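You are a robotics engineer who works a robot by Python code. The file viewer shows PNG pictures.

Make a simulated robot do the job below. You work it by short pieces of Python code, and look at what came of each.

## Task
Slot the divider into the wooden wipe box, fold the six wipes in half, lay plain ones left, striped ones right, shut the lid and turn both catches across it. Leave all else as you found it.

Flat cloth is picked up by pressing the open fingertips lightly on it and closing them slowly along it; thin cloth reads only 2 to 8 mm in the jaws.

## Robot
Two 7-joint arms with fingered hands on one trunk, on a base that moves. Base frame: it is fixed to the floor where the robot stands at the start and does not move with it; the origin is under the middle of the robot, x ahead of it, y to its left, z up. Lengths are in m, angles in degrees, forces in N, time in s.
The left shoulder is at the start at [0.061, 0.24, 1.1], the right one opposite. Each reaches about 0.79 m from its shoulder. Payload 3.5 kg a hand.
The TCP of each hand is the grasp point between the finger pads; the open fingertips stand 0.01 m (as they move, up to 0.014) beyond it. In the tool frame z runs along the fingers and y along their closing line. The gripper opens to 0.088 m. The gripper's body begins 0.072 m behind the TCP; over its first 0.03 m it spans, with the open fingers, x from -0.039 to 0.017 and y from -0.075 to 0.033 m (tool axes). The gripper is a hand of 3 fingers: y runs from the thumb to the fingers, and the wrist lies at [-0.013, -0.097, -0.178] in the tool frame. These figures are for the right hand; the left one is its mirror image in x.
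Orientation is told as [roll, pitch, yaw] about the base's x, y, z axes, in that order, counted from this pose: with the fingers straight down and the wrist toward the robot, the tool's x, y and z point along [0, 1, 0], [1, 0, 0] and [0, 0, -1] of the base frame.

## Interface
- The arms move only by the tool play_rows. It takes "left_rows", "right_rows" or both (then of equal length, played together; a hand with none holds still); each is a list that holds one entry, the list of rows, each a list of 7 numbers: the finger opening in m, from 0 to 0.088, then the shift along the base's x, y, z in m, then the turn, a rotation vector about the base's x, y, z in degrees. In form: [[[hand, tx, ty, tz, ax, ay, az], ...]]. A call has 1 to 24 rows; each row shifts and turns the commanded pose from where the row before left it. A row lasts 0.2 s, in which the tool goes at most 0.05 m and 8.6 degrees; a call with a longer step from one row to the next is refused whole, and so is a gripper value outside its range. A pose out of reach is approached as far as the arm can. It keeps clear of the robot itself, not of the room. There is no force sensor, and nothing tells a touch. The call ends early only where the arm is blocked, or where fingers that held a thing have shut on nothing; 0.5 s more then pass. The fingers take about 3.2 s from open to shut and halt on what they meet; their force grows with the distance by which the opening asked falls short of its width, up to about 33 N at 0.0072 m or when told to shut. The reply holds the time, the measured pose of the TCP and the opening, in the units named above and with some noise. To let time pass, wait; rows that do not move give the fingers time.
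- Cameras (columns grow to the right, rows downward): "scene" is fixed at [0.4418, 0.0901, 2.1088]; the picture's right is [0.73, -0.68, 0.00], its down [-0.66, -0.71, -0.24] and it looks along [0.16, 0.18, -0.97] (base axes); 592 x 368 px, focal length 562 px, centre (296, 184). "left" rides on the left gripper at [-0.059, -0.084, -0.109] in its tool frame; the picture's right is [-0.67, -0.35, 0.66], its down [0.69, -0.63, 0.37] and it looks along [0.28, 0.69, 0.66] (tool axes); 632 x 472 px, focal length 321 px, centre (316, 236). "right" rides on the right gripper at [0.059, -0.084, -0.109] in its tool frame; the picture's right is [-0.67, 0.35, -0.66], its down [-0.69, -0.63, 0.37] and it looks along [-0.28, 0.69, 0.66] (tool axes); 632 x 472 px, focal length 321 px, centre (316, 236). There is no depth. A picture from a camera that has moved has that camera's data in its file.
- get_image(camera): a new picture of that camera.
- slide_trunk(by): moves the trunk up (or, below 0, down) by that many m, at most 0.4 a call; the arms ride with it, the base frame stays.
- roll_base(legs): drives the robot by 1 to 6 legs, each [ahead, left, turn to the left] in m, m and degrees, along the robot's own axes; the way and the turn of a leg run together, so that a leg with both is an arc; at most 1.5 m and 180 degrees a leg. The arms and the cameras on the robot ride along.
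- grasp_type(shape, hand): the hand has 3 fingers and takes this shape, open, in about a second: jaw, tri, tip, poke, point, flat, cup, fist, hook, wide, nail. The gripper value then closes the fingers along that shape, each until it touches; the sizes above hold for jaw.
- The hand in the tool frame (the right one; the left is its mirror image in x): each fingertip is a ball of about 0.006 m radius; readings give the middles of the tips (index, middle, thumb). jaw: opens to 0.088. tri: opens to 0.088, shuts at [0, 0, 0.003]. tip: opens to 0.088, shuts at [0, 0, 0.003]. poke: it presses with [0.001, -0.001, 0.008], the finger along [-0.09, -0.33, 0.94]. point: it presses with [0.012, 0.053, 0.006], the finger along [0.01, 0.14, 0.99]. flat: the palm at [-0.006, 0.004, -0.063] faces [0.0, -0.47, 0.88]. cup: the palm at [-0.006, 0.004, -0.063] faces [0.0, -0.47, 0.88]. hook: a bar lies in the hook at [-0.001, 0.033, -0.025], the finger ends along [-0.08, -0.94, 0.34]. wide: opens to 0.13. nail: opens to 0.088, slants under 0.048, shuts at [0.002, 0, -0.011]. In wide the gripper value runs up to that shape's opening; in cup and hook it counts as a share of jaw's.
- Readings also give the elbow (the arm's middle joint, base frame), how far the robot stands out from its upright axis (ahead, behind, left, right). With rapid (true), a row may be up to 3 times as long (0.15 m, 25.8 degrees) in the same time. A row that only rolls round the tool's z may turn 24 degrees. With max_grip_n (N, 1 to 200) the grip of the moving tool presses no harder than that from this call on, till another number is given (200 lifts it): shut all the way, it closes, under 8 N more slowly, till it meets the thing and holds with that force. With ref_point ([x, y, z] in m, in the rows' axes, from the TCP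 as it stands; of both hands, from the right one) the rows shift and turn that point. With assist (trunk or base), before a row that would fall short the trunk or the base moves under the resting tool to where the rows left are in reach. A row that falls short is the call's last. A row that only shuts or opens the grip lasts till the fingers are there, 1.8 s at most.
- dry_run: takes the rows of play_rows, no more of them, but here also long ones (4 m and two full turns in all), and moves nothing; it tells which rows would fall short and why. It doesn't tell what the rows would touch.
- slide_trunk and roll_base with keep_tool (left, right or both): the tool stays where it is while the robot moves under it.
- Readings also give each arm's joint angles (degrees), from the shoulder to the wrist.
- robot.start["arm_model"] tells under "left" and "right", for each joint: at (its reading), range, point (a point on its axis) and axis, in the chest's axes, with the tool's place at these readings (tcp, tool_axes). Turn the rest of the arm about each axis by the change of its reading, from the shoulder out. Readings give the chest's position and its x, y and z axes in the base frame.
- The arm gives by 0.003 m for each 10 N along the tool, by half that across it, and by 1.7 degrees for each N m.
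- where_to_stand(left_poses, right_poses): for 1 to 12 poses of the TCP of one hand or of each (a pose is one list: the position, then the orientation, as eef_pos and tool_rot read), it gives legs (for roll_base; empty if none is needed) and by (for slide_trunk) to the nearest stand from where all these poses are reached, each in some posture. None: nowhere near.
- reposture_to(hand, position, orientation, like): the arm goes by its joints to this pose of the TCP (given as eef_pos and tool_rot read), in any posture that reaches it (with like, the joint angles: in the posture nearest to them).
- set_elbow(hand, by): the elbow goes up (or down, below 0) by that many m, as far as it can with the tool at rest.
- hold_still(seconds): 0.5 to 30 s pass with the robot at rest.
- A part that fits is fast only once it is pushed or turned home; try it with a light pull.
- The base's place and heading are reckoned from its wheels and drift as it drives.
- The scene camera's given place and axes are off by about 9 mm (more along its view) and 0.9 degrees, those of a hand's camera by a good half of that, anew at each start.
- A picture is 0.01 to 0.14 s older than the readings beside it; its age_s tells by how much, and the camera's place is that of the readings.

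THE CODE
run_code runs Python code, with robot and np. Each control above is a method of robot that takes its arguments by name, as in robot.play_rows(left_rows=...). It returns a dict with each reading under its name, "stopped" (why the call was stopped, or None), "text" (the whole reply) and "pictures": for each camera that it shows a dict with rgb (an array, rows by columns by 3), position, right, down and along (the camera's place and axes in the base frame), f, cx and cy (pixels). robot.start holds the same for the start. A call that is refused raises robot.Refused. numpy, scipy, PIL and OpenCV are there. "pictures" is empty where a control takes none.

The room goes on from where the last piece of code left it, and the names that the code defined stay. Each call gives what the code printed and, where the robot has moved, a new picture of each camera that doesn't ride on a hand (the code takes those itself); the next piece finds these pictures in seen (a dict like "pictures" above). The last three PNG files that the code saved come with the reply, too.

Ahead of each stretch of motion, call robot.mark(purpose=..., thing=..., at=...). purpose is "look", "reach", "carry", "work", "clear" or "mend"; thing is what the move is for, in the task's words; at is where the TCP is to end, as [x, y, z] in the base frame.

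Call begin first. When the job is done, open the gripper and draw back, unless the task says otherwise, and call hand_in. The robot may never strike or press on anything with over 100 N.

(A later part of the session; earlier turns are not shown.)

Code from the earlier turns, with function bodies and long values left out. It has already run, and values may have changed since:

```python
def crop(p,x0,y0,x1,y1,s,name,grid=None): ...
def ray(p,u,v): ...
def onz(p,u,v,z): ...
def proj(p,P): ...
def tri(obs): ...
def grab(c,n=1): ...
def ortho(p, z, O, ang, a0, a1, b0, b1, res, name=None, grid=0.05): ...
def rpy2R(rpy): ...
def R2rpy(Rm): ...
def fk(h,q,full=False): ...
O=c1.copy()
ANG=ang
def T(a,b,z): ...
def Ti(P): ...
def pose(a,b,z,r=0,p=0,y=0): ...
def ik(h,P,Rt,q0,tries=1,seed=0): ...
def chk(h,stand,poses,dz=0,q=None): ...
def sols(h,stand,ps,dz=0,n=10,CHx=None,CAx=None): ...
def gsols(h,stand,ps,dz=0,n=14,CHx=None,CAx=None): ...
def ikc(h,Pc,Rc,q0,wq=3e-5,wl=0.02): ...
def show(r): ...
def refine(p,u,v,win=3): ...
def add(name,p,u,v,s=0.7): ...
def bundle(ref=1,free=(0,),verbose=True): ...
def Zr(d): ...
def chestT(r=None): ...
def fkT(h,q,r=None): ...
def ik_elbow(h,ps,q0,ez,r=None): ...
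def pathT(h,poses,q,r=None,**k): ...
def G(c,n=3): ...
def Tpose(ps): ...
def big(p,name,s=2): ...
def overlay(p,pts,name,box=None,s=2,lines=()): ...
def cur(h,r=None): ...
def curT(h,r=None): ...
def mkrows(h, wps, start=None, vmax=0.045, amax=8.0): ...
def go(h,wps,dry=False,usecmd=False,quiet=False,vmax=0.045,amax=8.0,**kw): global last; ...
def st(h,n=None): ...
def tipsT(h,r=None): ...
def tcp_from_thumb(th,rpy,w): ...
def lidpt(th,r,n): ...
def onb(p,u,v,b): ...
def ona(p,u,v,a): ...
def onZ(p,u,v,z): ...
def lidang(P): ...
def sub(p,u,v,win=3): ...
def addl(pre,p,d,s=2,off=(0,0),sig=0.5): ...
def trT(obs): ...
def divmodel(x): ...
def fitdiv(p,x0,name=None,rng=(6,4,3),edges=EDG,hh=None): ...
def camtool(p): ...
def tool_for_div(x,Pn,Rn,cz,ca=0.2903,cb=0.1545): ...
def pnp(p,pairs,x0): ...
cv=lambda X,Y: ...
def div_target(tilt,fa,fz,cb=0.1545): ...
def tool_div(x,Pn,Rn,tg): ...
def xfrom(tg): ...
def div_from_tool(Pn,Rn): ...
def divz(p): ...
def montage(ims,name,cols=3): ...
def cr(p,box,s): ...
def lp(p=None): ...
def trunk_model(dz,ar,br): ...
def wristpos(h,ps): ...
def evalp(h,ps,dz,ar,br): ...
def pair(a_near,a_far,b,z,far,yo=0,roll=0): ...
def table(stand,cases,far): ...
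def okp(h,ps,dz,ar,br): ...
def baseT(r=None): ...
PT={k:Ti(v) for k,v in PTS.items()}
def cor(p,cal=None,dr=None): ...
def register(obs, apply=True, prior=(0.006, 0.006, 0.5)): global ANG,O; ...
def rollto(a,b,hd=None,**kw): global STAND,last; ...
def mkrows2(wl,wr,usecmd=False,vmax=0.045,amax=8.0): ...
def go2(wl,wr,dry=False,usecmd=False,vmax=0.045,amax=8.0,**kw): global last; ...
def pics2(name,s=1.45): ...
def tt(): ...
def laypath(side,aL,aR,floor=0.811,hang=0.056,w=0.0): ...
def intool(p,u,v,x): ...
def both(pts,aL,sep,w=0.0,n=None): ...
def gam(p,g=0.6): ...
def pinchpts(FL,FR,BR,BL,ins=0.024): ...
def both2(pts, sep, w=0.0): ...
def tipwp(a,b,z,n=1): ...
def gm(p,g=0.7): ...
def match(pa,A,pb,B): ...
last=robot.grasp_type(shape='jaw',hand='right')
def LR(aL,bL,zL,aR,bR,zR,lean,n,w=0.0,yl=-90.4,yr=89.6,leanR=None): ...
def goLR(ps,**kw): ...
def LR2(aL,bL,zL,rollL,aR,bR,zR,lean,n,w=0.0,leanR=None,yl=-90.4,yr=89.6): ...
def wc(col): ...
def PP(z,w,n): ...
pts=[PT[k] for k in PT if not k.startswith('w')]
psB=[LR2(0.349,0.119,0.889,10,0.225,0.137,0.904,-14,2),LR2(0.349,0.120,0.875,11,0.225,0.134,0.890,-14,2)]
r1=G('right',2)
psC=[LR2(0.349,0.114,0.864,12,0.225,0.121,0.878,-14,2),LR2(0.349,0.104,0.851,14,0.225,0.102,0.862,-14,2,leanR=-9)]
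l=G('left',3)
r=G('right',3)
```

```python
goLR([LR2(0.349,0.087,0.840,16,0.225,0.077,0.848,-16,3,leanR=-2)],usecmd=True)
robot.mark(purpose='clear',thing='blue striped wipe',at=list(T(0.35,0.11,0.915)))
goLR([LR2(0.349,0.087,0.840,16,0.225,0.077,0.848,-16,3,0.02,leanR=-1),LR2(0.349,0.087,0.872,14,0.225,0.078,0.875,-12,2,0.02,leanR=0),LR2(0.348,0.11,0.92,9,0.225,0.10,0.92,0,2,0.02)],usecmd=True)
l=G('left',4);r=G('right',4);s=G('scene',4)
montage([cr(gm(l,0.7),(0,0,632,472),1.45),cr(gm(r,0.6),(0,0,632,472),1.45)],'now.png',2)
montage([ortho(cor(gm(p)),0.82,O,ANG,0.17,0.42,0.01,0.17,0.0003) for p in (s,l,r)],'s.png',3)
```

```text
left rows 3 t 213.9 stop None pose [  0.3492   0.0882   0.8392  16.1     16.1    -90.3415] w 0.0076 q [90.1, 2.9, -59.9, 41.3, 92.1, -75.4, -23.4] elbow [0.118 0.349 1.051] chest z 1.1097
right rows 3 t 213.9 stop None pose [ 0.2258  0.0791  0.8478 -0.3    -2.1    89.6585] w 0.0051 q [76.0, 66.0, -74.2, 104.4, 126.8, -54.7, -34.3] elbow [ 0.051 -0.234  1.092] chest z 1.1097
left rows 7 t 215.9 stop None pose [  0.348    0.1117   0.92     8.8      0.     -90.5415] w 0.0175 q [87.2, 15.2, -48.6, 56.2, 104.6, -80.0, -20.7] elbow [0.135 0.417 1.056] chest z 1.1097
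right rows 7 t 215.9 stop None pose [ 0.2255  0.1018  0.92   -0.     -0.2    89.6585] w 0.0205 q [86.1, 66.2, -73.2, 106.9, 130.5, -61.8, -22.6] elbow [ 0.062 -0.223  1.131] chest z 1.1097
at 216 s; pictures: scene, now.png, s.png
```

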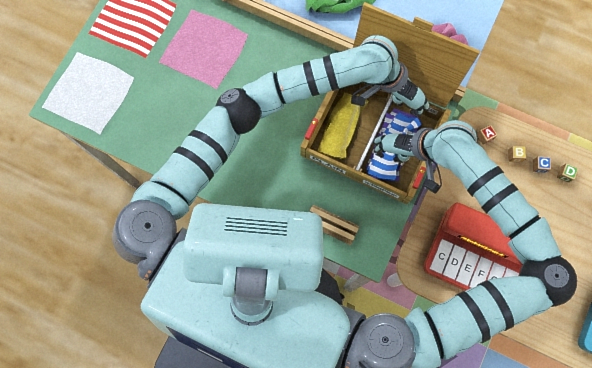

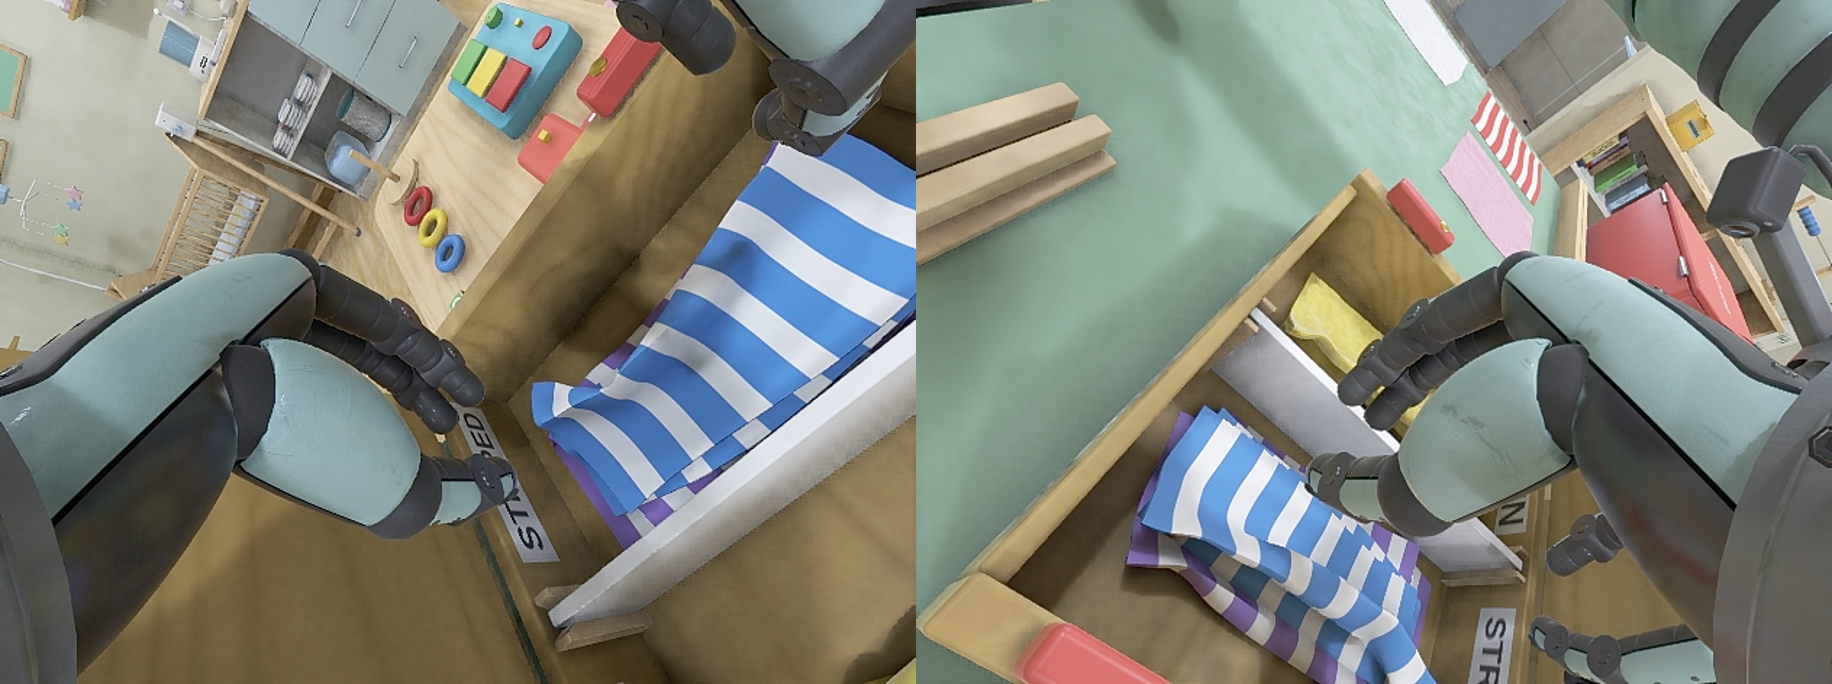

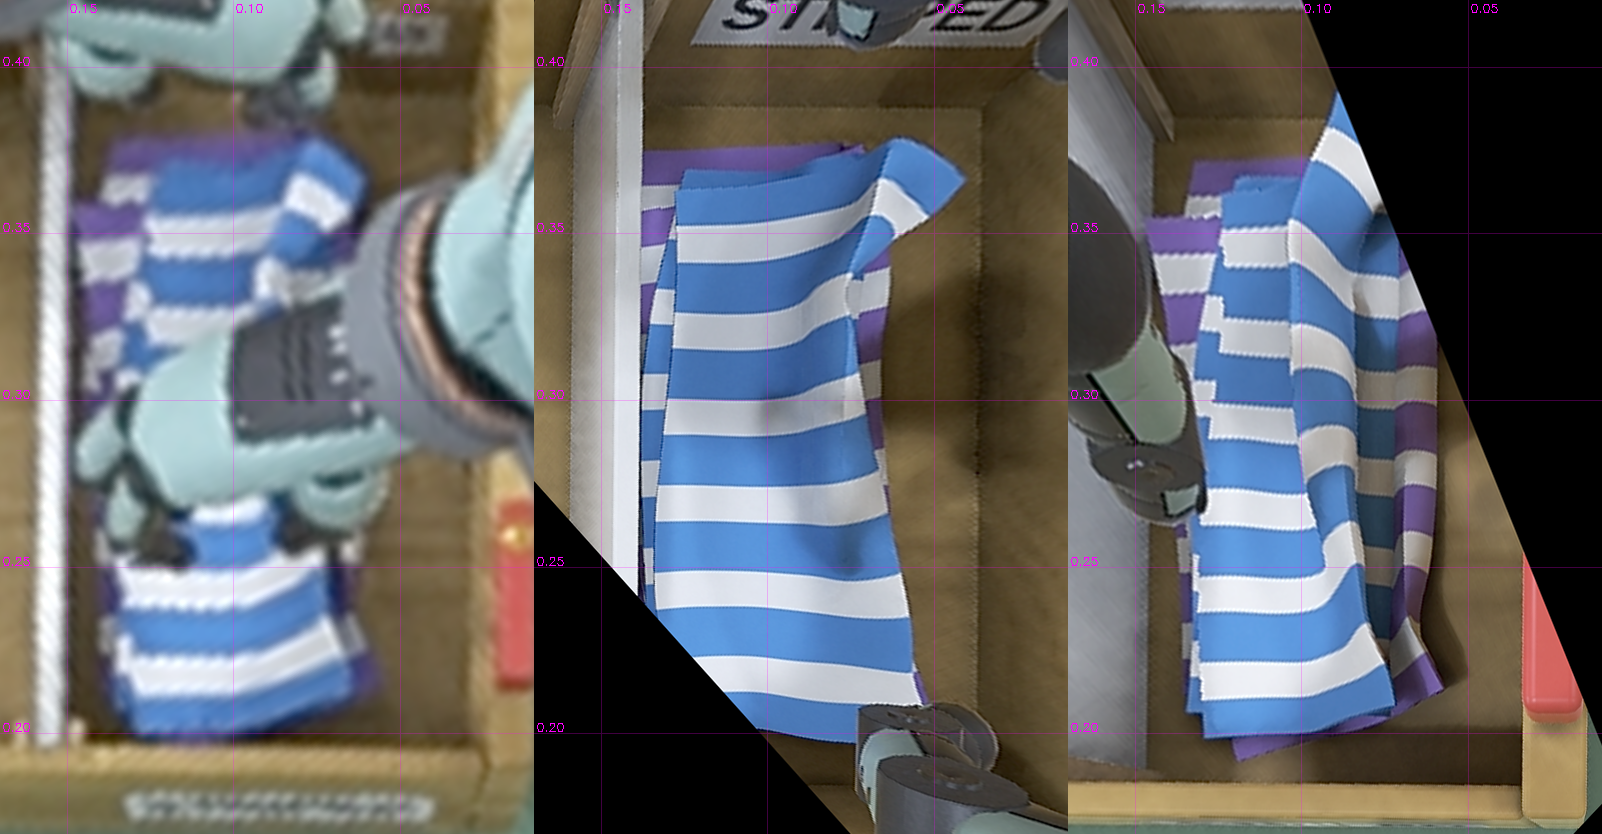

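```python
crop(gm(r,0.6),130,260,400,472,5,'r.png',20)
crop(gm(l,0.7),350,70,632,390,3.6,'l.png',20)
```

```text
at 216 s; pictures: r.png, l.png
```

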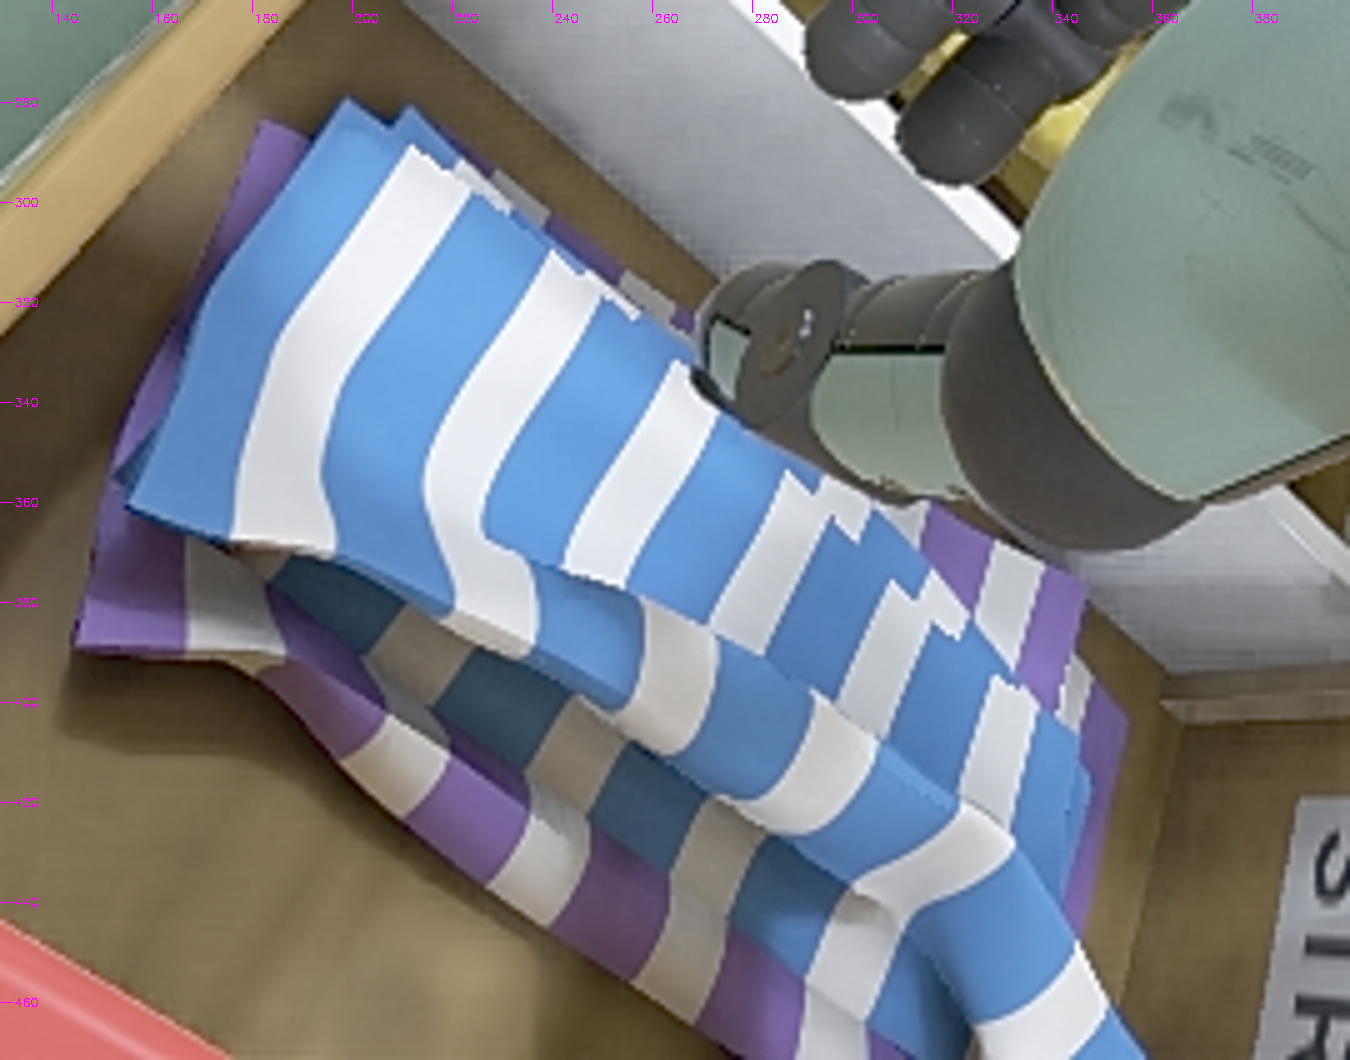

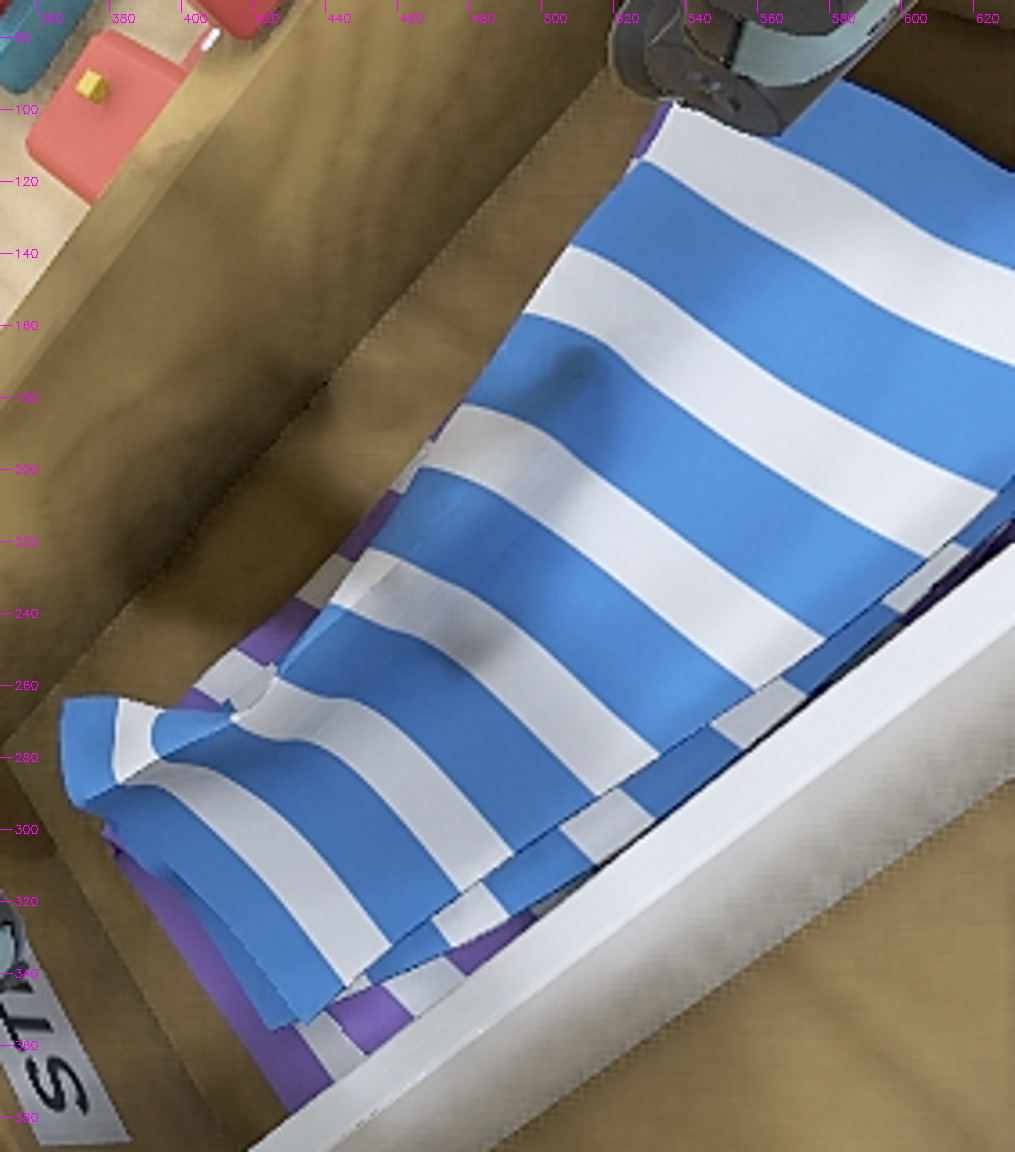

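```python
def mline(pa,A,pb,B):
    def dens(B):
        B=np.array(B,float);t=np.linspace(0,len(B)-1,12);return np.c_[np.interp(t,range(len(B)),B[:,0]),np.interp(t,range(len(B)),B[:,1])]
    match(pa,A,pb,B)
print('w1f');match(r,[(196,369)],l,[(529,114),(545,124),(570,140)])
print('w2n');match(r,[(220,380),(214.5,354)],l,[(508,138),(525,146),(545,162),(565,175)])
print('w3n');match(r,[(257.5,380),(254,398)],l,[(478,182),(492,185),(510,198)])
print('w4n');match(r,[(292,398),(286,415)],l,[(453,221),(465,227),(480,235)])
print('w5n');match(r,[(321,420),(300,437)],l,[(425,255),(430,260),(446,263),(458,270)])
print('w6n');match(r,[(345,448)],l,[(395,267),(392,277),(396,281),(410,286)])
print('w6f');match(r,[(351,460)],l,[(383,263),(381,278),(383,288),(395,290)])
print('corner',trT([(r,345,408),(l,436,354)]))
```

```text
w1f
(196, 369) [0.2246 0.0738 0.8441] [0. 0.]
w2n
(220, 380) [0.2399 0.0759 0.8456] [0.1 0.1]
(214.5, 354) [0.2375 0.0951 0.8195] [0. 0.]
w3n
(257.5, 380) [0.2641 0.0903 0.8409] [0. 0.]
(254, 398) [0.2665 0.0799 0.8425] [0. 0.]
w4n
(292, 398) [0.2908 0.0928 0.8451] [0. 0.]
(286, 415) [0.2932 0.0835 0.8415] [0.7 0.7]
w5n
(321, 420) [0.318  0.0922 0.847 ] [0. 0.]
(300, 437) [0.3226 0.0827 0.8248] [0. 0.]
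w6n
(345, 448) [0.3414 0.0854 0.8512] [0. 0.]
w6f
(351, 460) [0.3475 0.0808 0.853 ] [0. 0.]
corner (array([0.3646, 0.1256, 0.8149]), array([0.8, 1. ]))
at 216 s; pictures: none, as the robot has not moved
```

```python
ps=[LR2(0.340,0.112,0.88,10,0.228,0.108,0.88,0,2,0.0,leanR=3),LR2(0.338,0.112,0.848,11,0.228,0.104,0.846,0,2,0.0,leanR=6),LR2(0.338,0.095,0.838,12,0.228,0.090,0.836,0,2,0.0,leanR=9),LR2(0.338,0.080,0.828,12,0.228,0.080,0.828,0,2,0.0,leanR=10)]
if goLR(ps,dry=True):
    robot.mark(purpose='work',thing='blue striped wipe',at=list(T(0.338,0.08,0.828)))
    goLR(ps);tt()
    l1=G('left',2);r1=G('right',2)
    goLR([LR2(0.338,0.082,0.86,11,0.228,0.082,0.86,0,2,0.0,leanR=8),LR2(0.338,0.10,0.895,8,0.228,0.10,0.895,0,2,0.0,leanR=3)],usecmd=not last['stopped'])
    l=G('left',3);r=G('right',3)
    montage([cr(gm(l1,0.7),(200,0,632,472),1.2),cr(gm(r1,0.6),(100,0,532,472),1.2),cr(gm(l,0.7),(200,0,632,472),1.2),cr(gm(r,0.6),(100,0,532,472),1.2)],'now.png',2)
```

```text
8 ['every row is in reach']
left rows 8 t 218.0 stop None pose [  0.3377   0.0804   0.8277  12.2      0.1    -90.1415] w 0.0 q [80.7, 8.6, -53.7, 52.2, 93.1, -65.9, -27.3] elbow [0.118 0.393 1.012] chest z 1.1092
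right rows 8 t 218.0 stop None pose [ 0.228   0.0807  0.8279 -0.2     9.9    89.3585] w 0.0 q [82.9, 60.9, -81.6, 103.4, 117.1, -59.9, -20.3] elbow [ 0.075 -0.208  1.103] chest z 1.1092
  tips left [[0.3344, 0.0781, 0.8233], [0.3475, 0.0786, 0.8268], [0.3396, 0.0838, 0.8259]]
  tips right [[0.2259, 0.0804, 0.825], [0.2372, 0.08, 0.8247], [0.2294, 0.0744, 0.827]]
left rows 4 t 219.6 stop None pose [  0.3382   0.1003   0.8947   8.2      0.     -90.0415] w 0.0 q [85.3, 13.5, -50.2, 56.5, 102.0, -77.0, -20.3] elbow [0.13  0.411 1.043] chest z 1.1092
right rows 4 t 219.6 stop None pose [ 0.2276  0.1006  0.8948 -0.1     3.2    89.3585] w 0.0 q [85.9, 64.2, -75.9, 106.0, 126.1, -61.6, -20.8] elbow [ 0.069 -0.216  1.125] chest z 1.1092
at 220 s; pictures: scene, now.png
```

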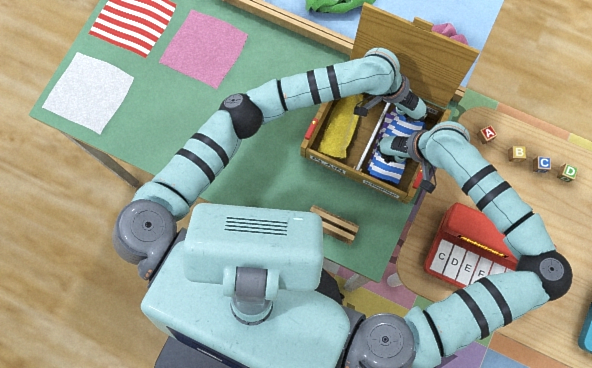

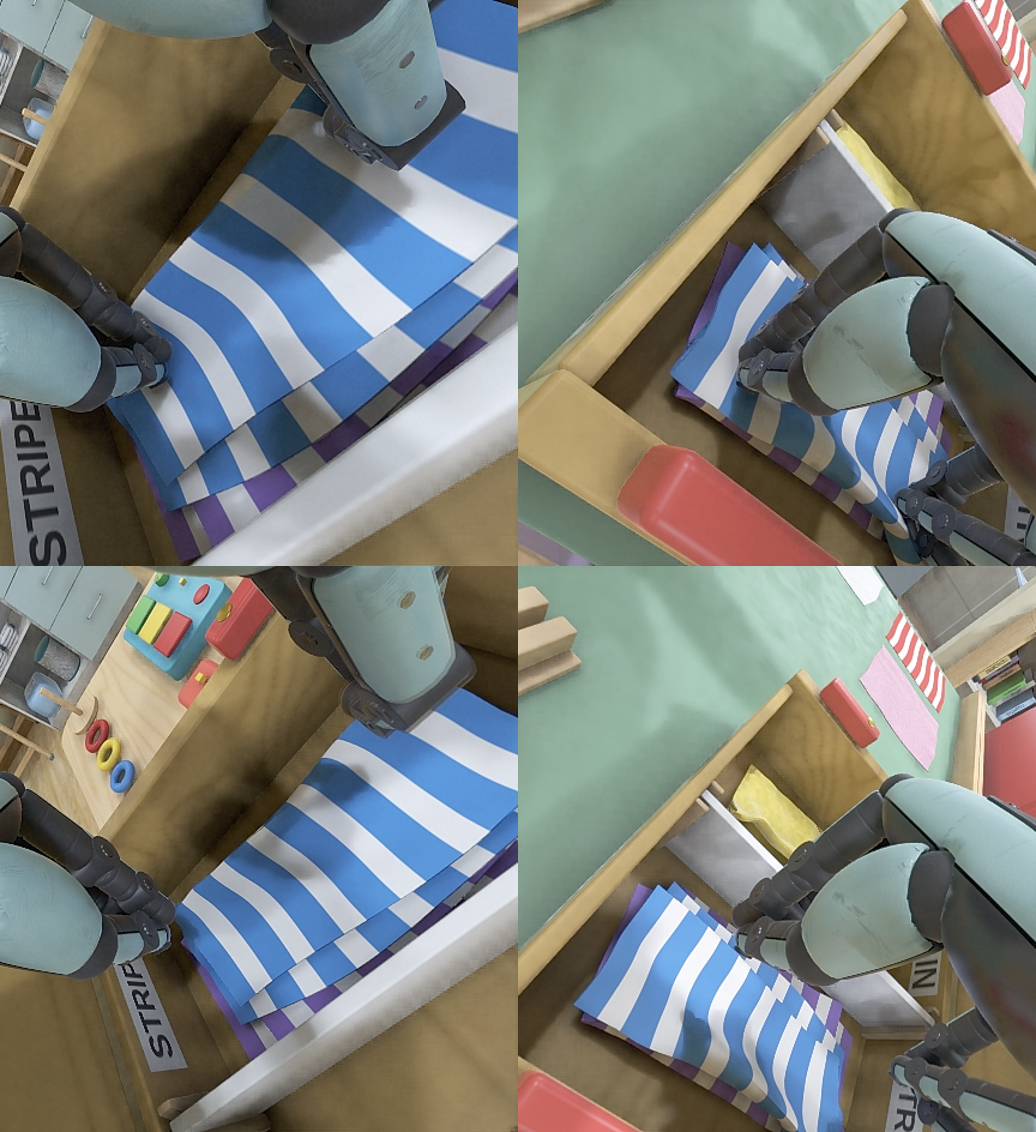

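```python
s=G('scene',4)
montage([ortho(cor(gm(p)),0.818,O,ANG,0.17,0.42,0.01,0.17,0.0003) for p in (s,l,r)],'s.png',3)
crop(gm(r,0.6),130,250,400,472,5,'r.png',20)
crop(gm(l,0.7),320,70,632,420,3.2,'l.png',20)
```

```text
at 222 s; pictures: s.png, r.png, l.png
```

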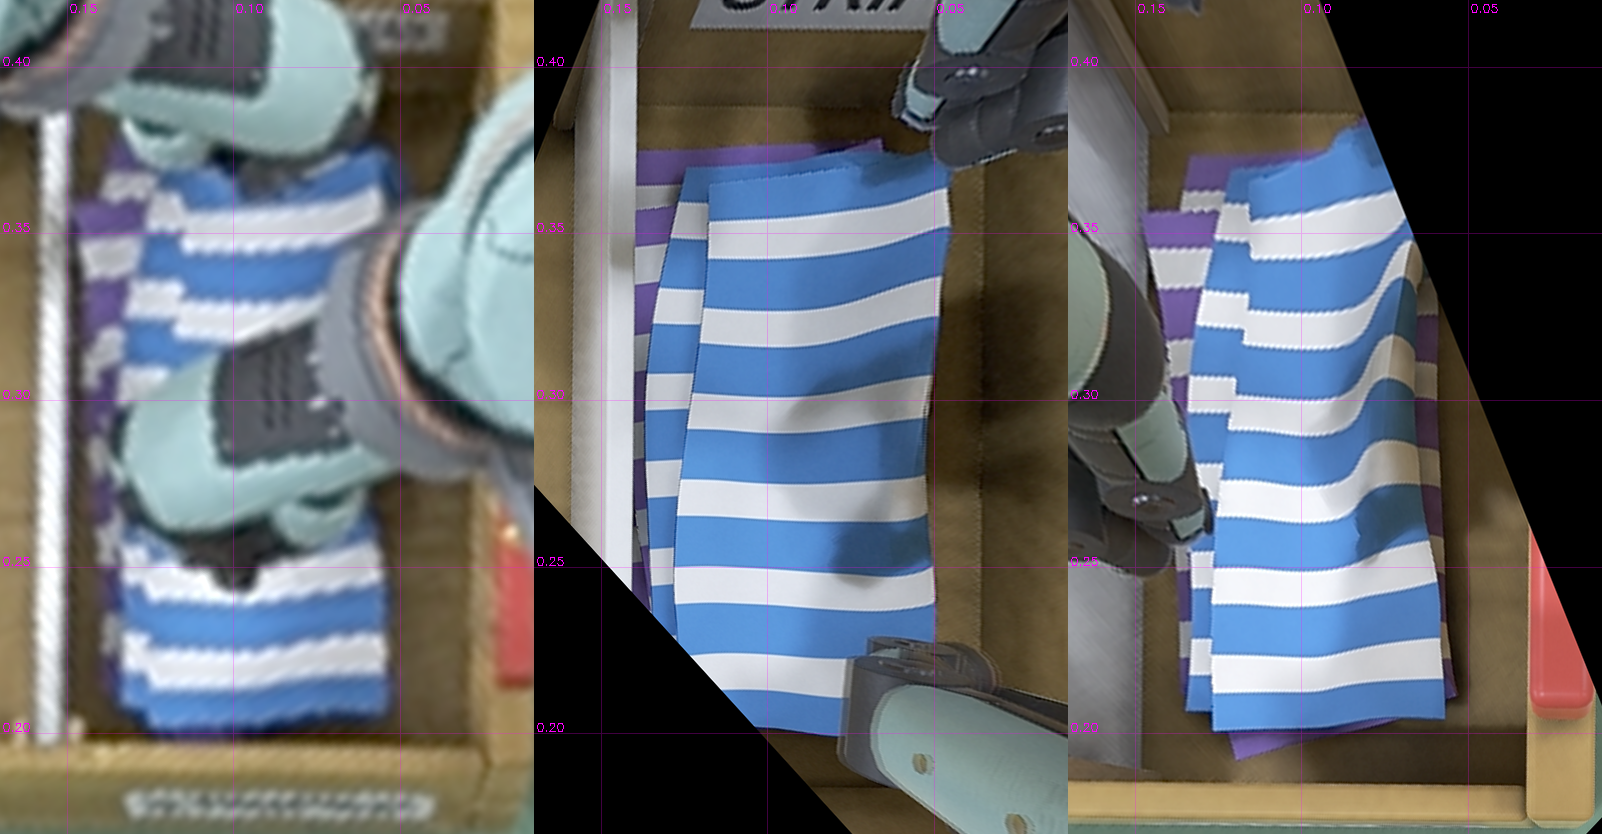

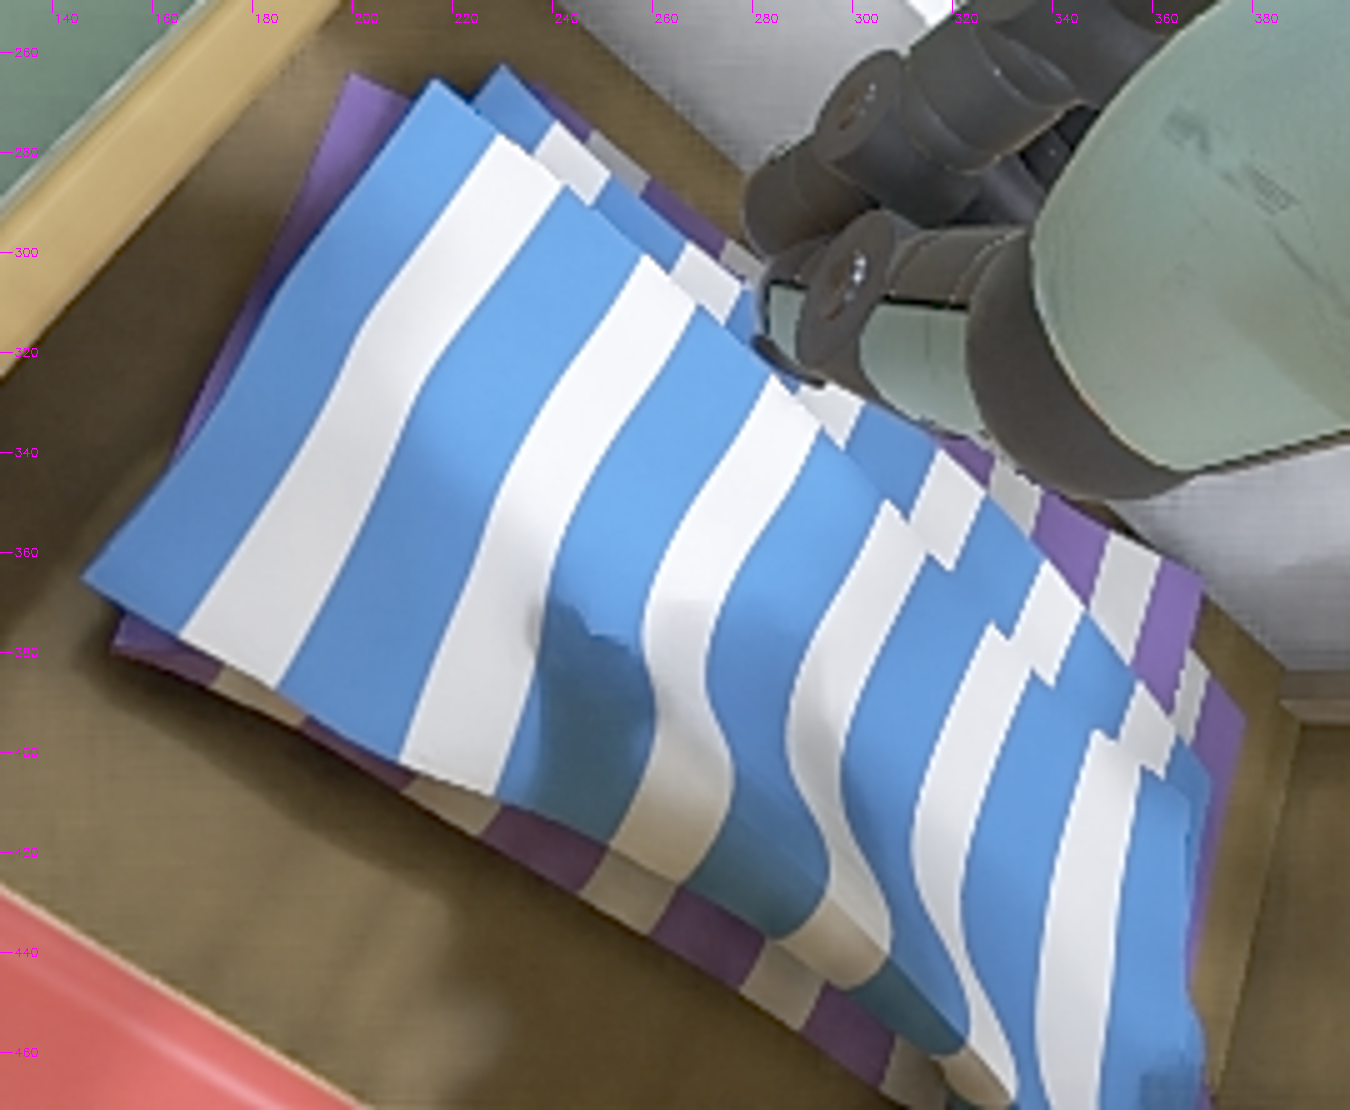

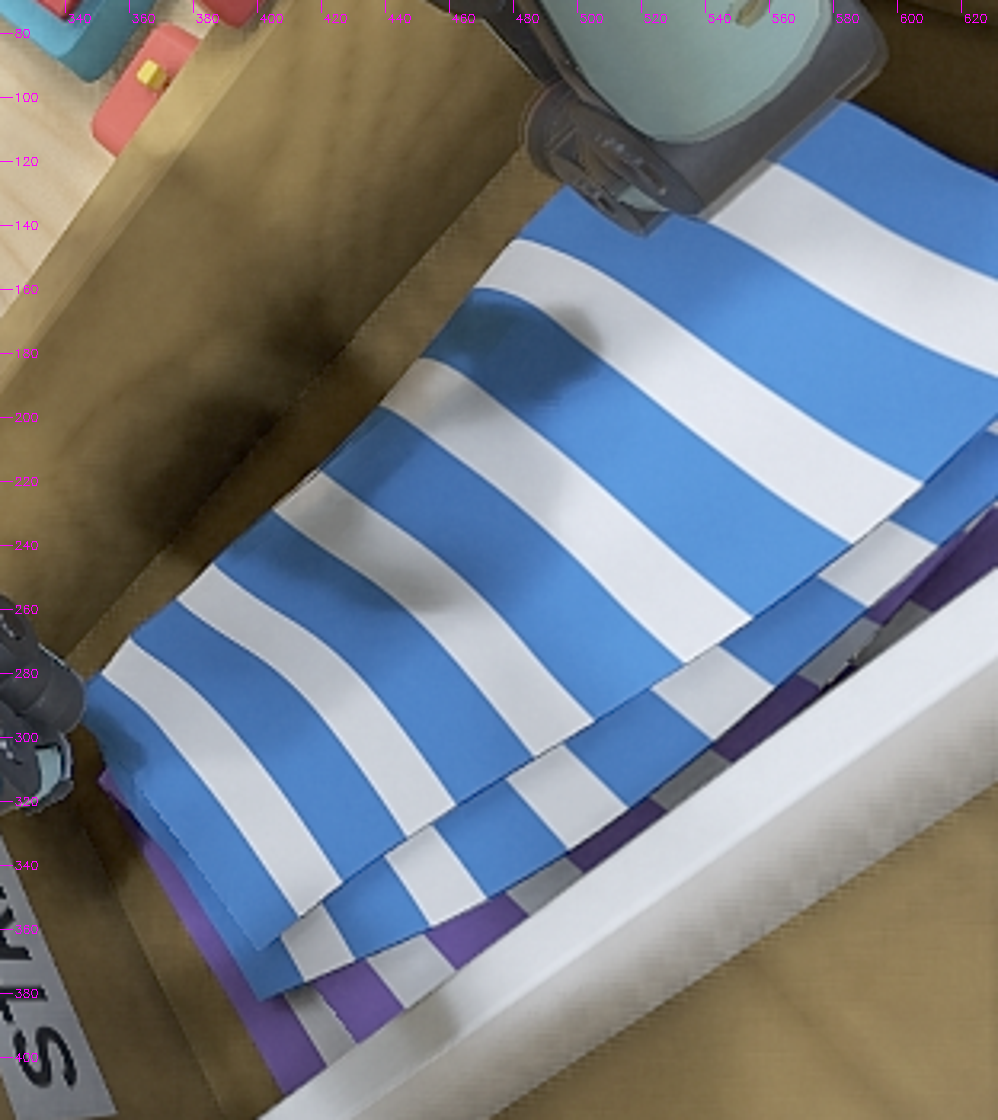

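```python
ps=[LR2(0.340,0.16,0.905,4,0.228,0.16,0.905,0,2),LR2(0.342,0.220,0.885,0,0.230,0.216,0.885,0,2),LR2(0.342,0.224,0.848,0,0.230,0.217,0.848,0,2),LR2(0.342,0.214,0.835,0,0.230,0.208,0.835,0,2),LR2(0.342,0.208,0.826,0,0.230,0.203,0.826,0,2),
    LR2(0.342,0.210,0.86,0,0.230,0.206,0.86,0,2),LR2(0.342,0.235,0.915,0,0.228,0.23,0.915,0,2)]
robot.mark(purpose='work',thing='yellow plain wipe',at=list(T(0.342,0.208,0.826)))
goLR(ps,usecmd=True)
l=G('left',3);r=G('right',3);s=G('scene',4)
montage([ortho(cor(gm(p)),0.815,O,ANG,0.17,0.42,0.14,0.30,0.0003) for p in (s,l,r)],'s.png',3)
montage([cr(gm(l,0.7),(0,0,632,472),1.45),cr(gm(r,0.6),(0,0,632,472),1.45)],'now.png',2)
PT.setdefault('wredBR',np.array([.412,.757,.8018]));PT.setdefault('wredBL',np.array([.41,.925,.8018]));PT.setdefault('wwhiFL',np.array([.018,.928,.8018]))
PLb,PRb,ang=pinchpts(*wc('red'));print(PLb,PRb,ang)
for B in (0.60,0.64):
    d=B-baseT()[1]
    wl=[(0.37,0.33,0.95,0,0,-90.4,0.04),(*(PLb-[0,d]),0.87,0,0,-90+ang,0.04),(*(PLb-[0,d]),0.809,0,0,-90+ang,0.04)]
    wr=[(0.25,0.33,0.95,0,0,89.6,0.04),(*(PRb-[0,d]),0.87,0,0,90+ang,0.04),(*(PRb-[0,d]),0.809,0,0,90+ang,0.04)]
    print(B);go2(wl,wr,dry=True)
```

```text
left rows 14 t 226.2 stop None pose [  0.3422   0.2358   0.9146   0.3      0.1    -90.2415] w 0.0 q [80.0, 31.0, -45.6, 66.1, 119.7, -91.6, -19.6] elbow [0.128 0.508 1.044] chest z 1.1086
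right rows 14 t 226.2 stop None pose [ 0.2272  0.231   0.9146 -0.      0.1    89.3585] w 0.0 q [94.7, 46.2, -78.6, 99.2, 119.7, -56.2, -7.8] elbow [ 0.121 -0.128  1.129] chest z 1.1086
[0.391  0.8411] [0.2678 0.8417] -0.2679302214884104
0.6
9 ["right hand would fall short: row 8, 9 (row 8: the arm would meet the robot's body; short by 0.024 m and 0.0 degrees; no clear posture reaches the last pose from here; it does with the base 0.1 m ahead and 0.0 to the left; it does with the tool turned by [28.0, -12.0, 0.0] degrees about the base axes; with assist the robot looks for a place from which the rows are in reach)"]
0.64
8 ['every row is in reach']
at 226 s; pictures: scene, s.png, now.png
```

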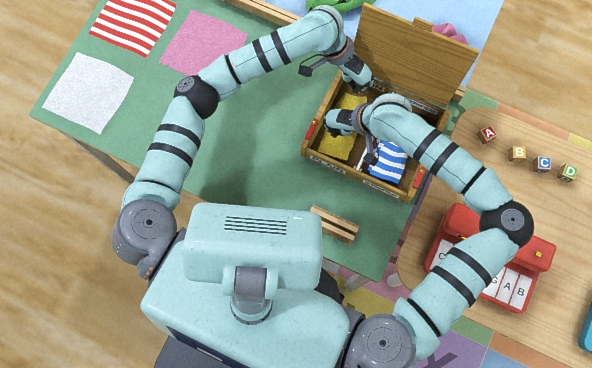

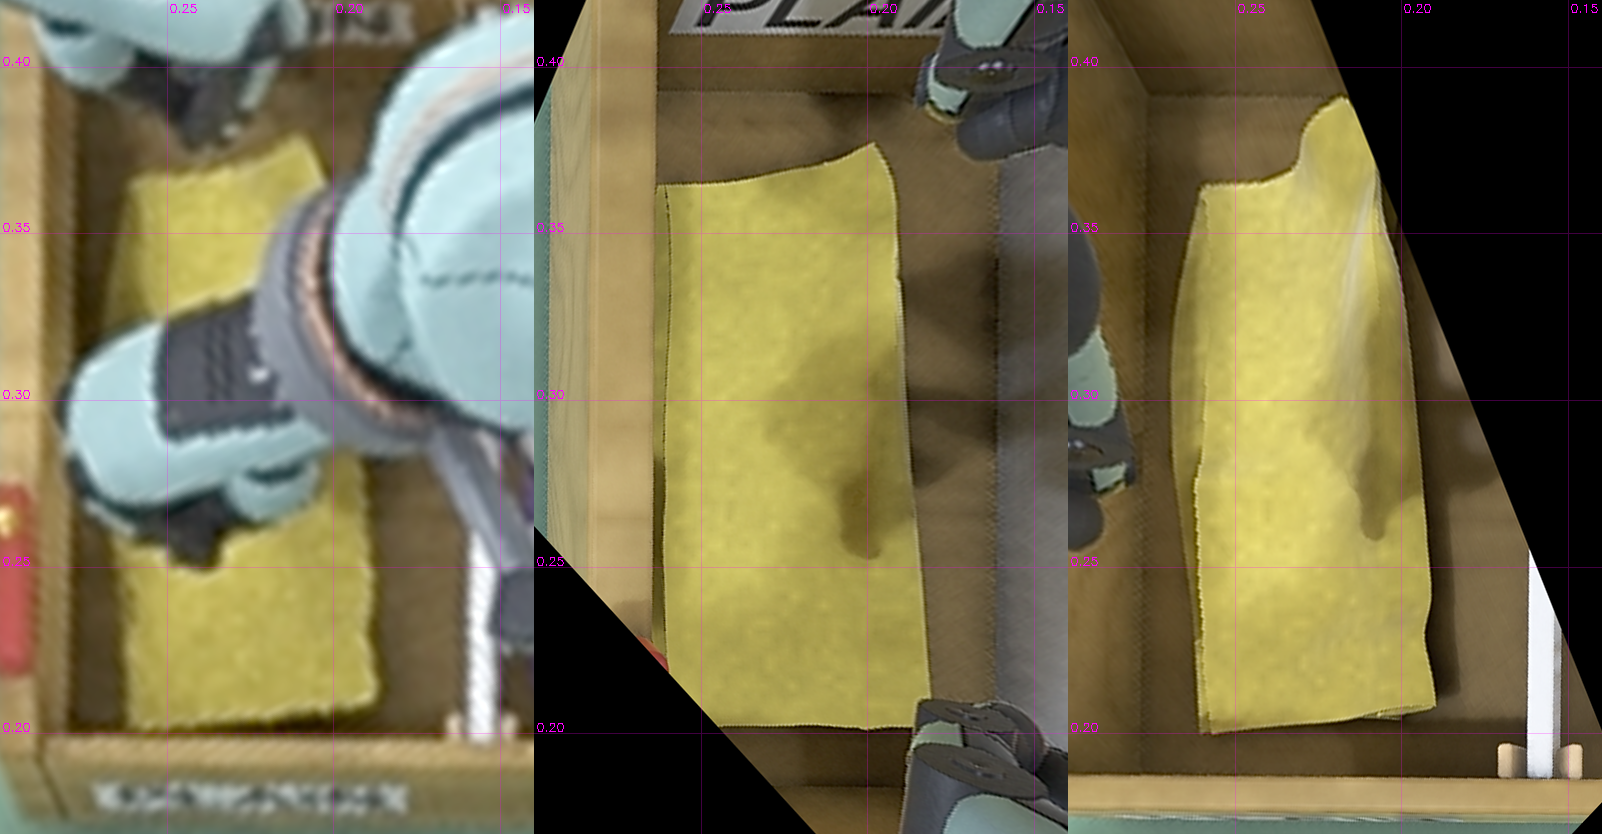

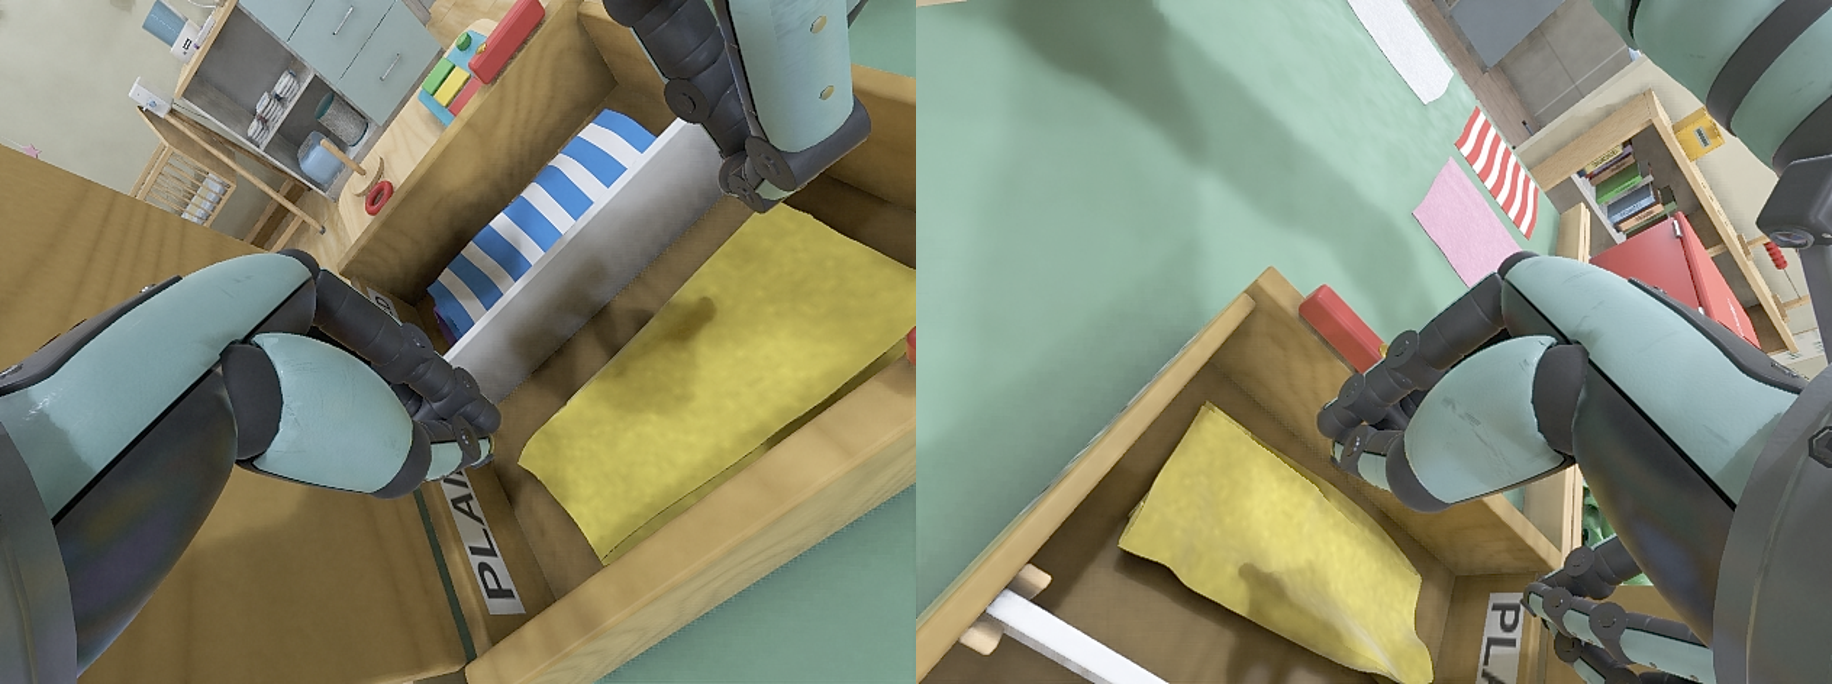

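```python
robot.mark(purpose='reach',thing='red striped wipe',at=list(T(*PRb,0.81)))
go2([(0.352,0.29,0.94,0,0,-90.4,0.03,2),(0.375,0.38,0.925,0,0,-90.4,0.058,4)],
    [(0.232,0.29,0.94,0,0,89.6,0.03,2),(0.252,0.38,0.925,0,0,89.6,0.058,4)],usecmd=True,max_grip_n=200)
rollto(-0.248,0.665,0.0)
go2([(*PLb,0.845,0,-0.2,-90+ang,0.058,3)],[(*PRb,0.845,0,-0.3,90+ang,0.058,3)]);tt()
l=G('left',4);r=G('right',4);s=G('scene',4)
montage([cr(l,(0,0,632,472),1.45),cr(r,(0,0,632,472),1.45)],'now.png',2)
montage([ortho(cor(p),0.8018,O,ANG,0.22,0.45,0.73,0.95,0.00036) for p in (s,l,r)],'s.png',3)
```

```text
left rows 6 t 228.0 stop None pose [  0.3746   0.3811   0.9249   0.3      0.     -90.3415] w 0.0583 q [77.5, 41.8, -39.6, 56.8, 131.2, -104.1, -31.9] elbow [0.113 0.565 1.058] chest z 1.1102
right rows 6 t 228.0 stop None pose [ 0.2508  0.3818  0.9254  0.      0.2    89.4585] w 0.0583 q [102.1, 18.0, -78.1, 68.7, 122.7, -59.7, -7.7] elbow [0.138 0.024 1.127] chest z 1.1102
base [-0.2508  0.6613 -0.2415] None 231.2
left rows 3 t 233.1 stop None pose [  0.391    0.8394   0.8459   0.2     -0.1    -90.3415] w 0.0583 q [74.7, 34.9, -38.4, 42.1, 125.1, -100.1, -46.4] elbow [0.115 0.984 1.031] chest z 1.1102
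right rows 3 t 233.1 stop None pose [ 0.2677  0.8397  0.8452  0.     -0.5    89.4585] w 0.0583 q [93.5, 9.8, -77.5, 56.0, 118.7, -56.8, -18.3] elbow [0.128 0.497 1.069] chest z 1.1102
  tips left [[0.3854, 0.8056, 0.8427], [0.401, 0.8044, 0.8428], [0.3914, 0.8751, 0.8427]]
  tips right [[0.2635, 0.8748, 0.8416], [0.2774, 0.8746, 0.8415], [0.2675, 0.8041, 0.8432]]
at 233 s; pictures: scene, now.png, s.png
```

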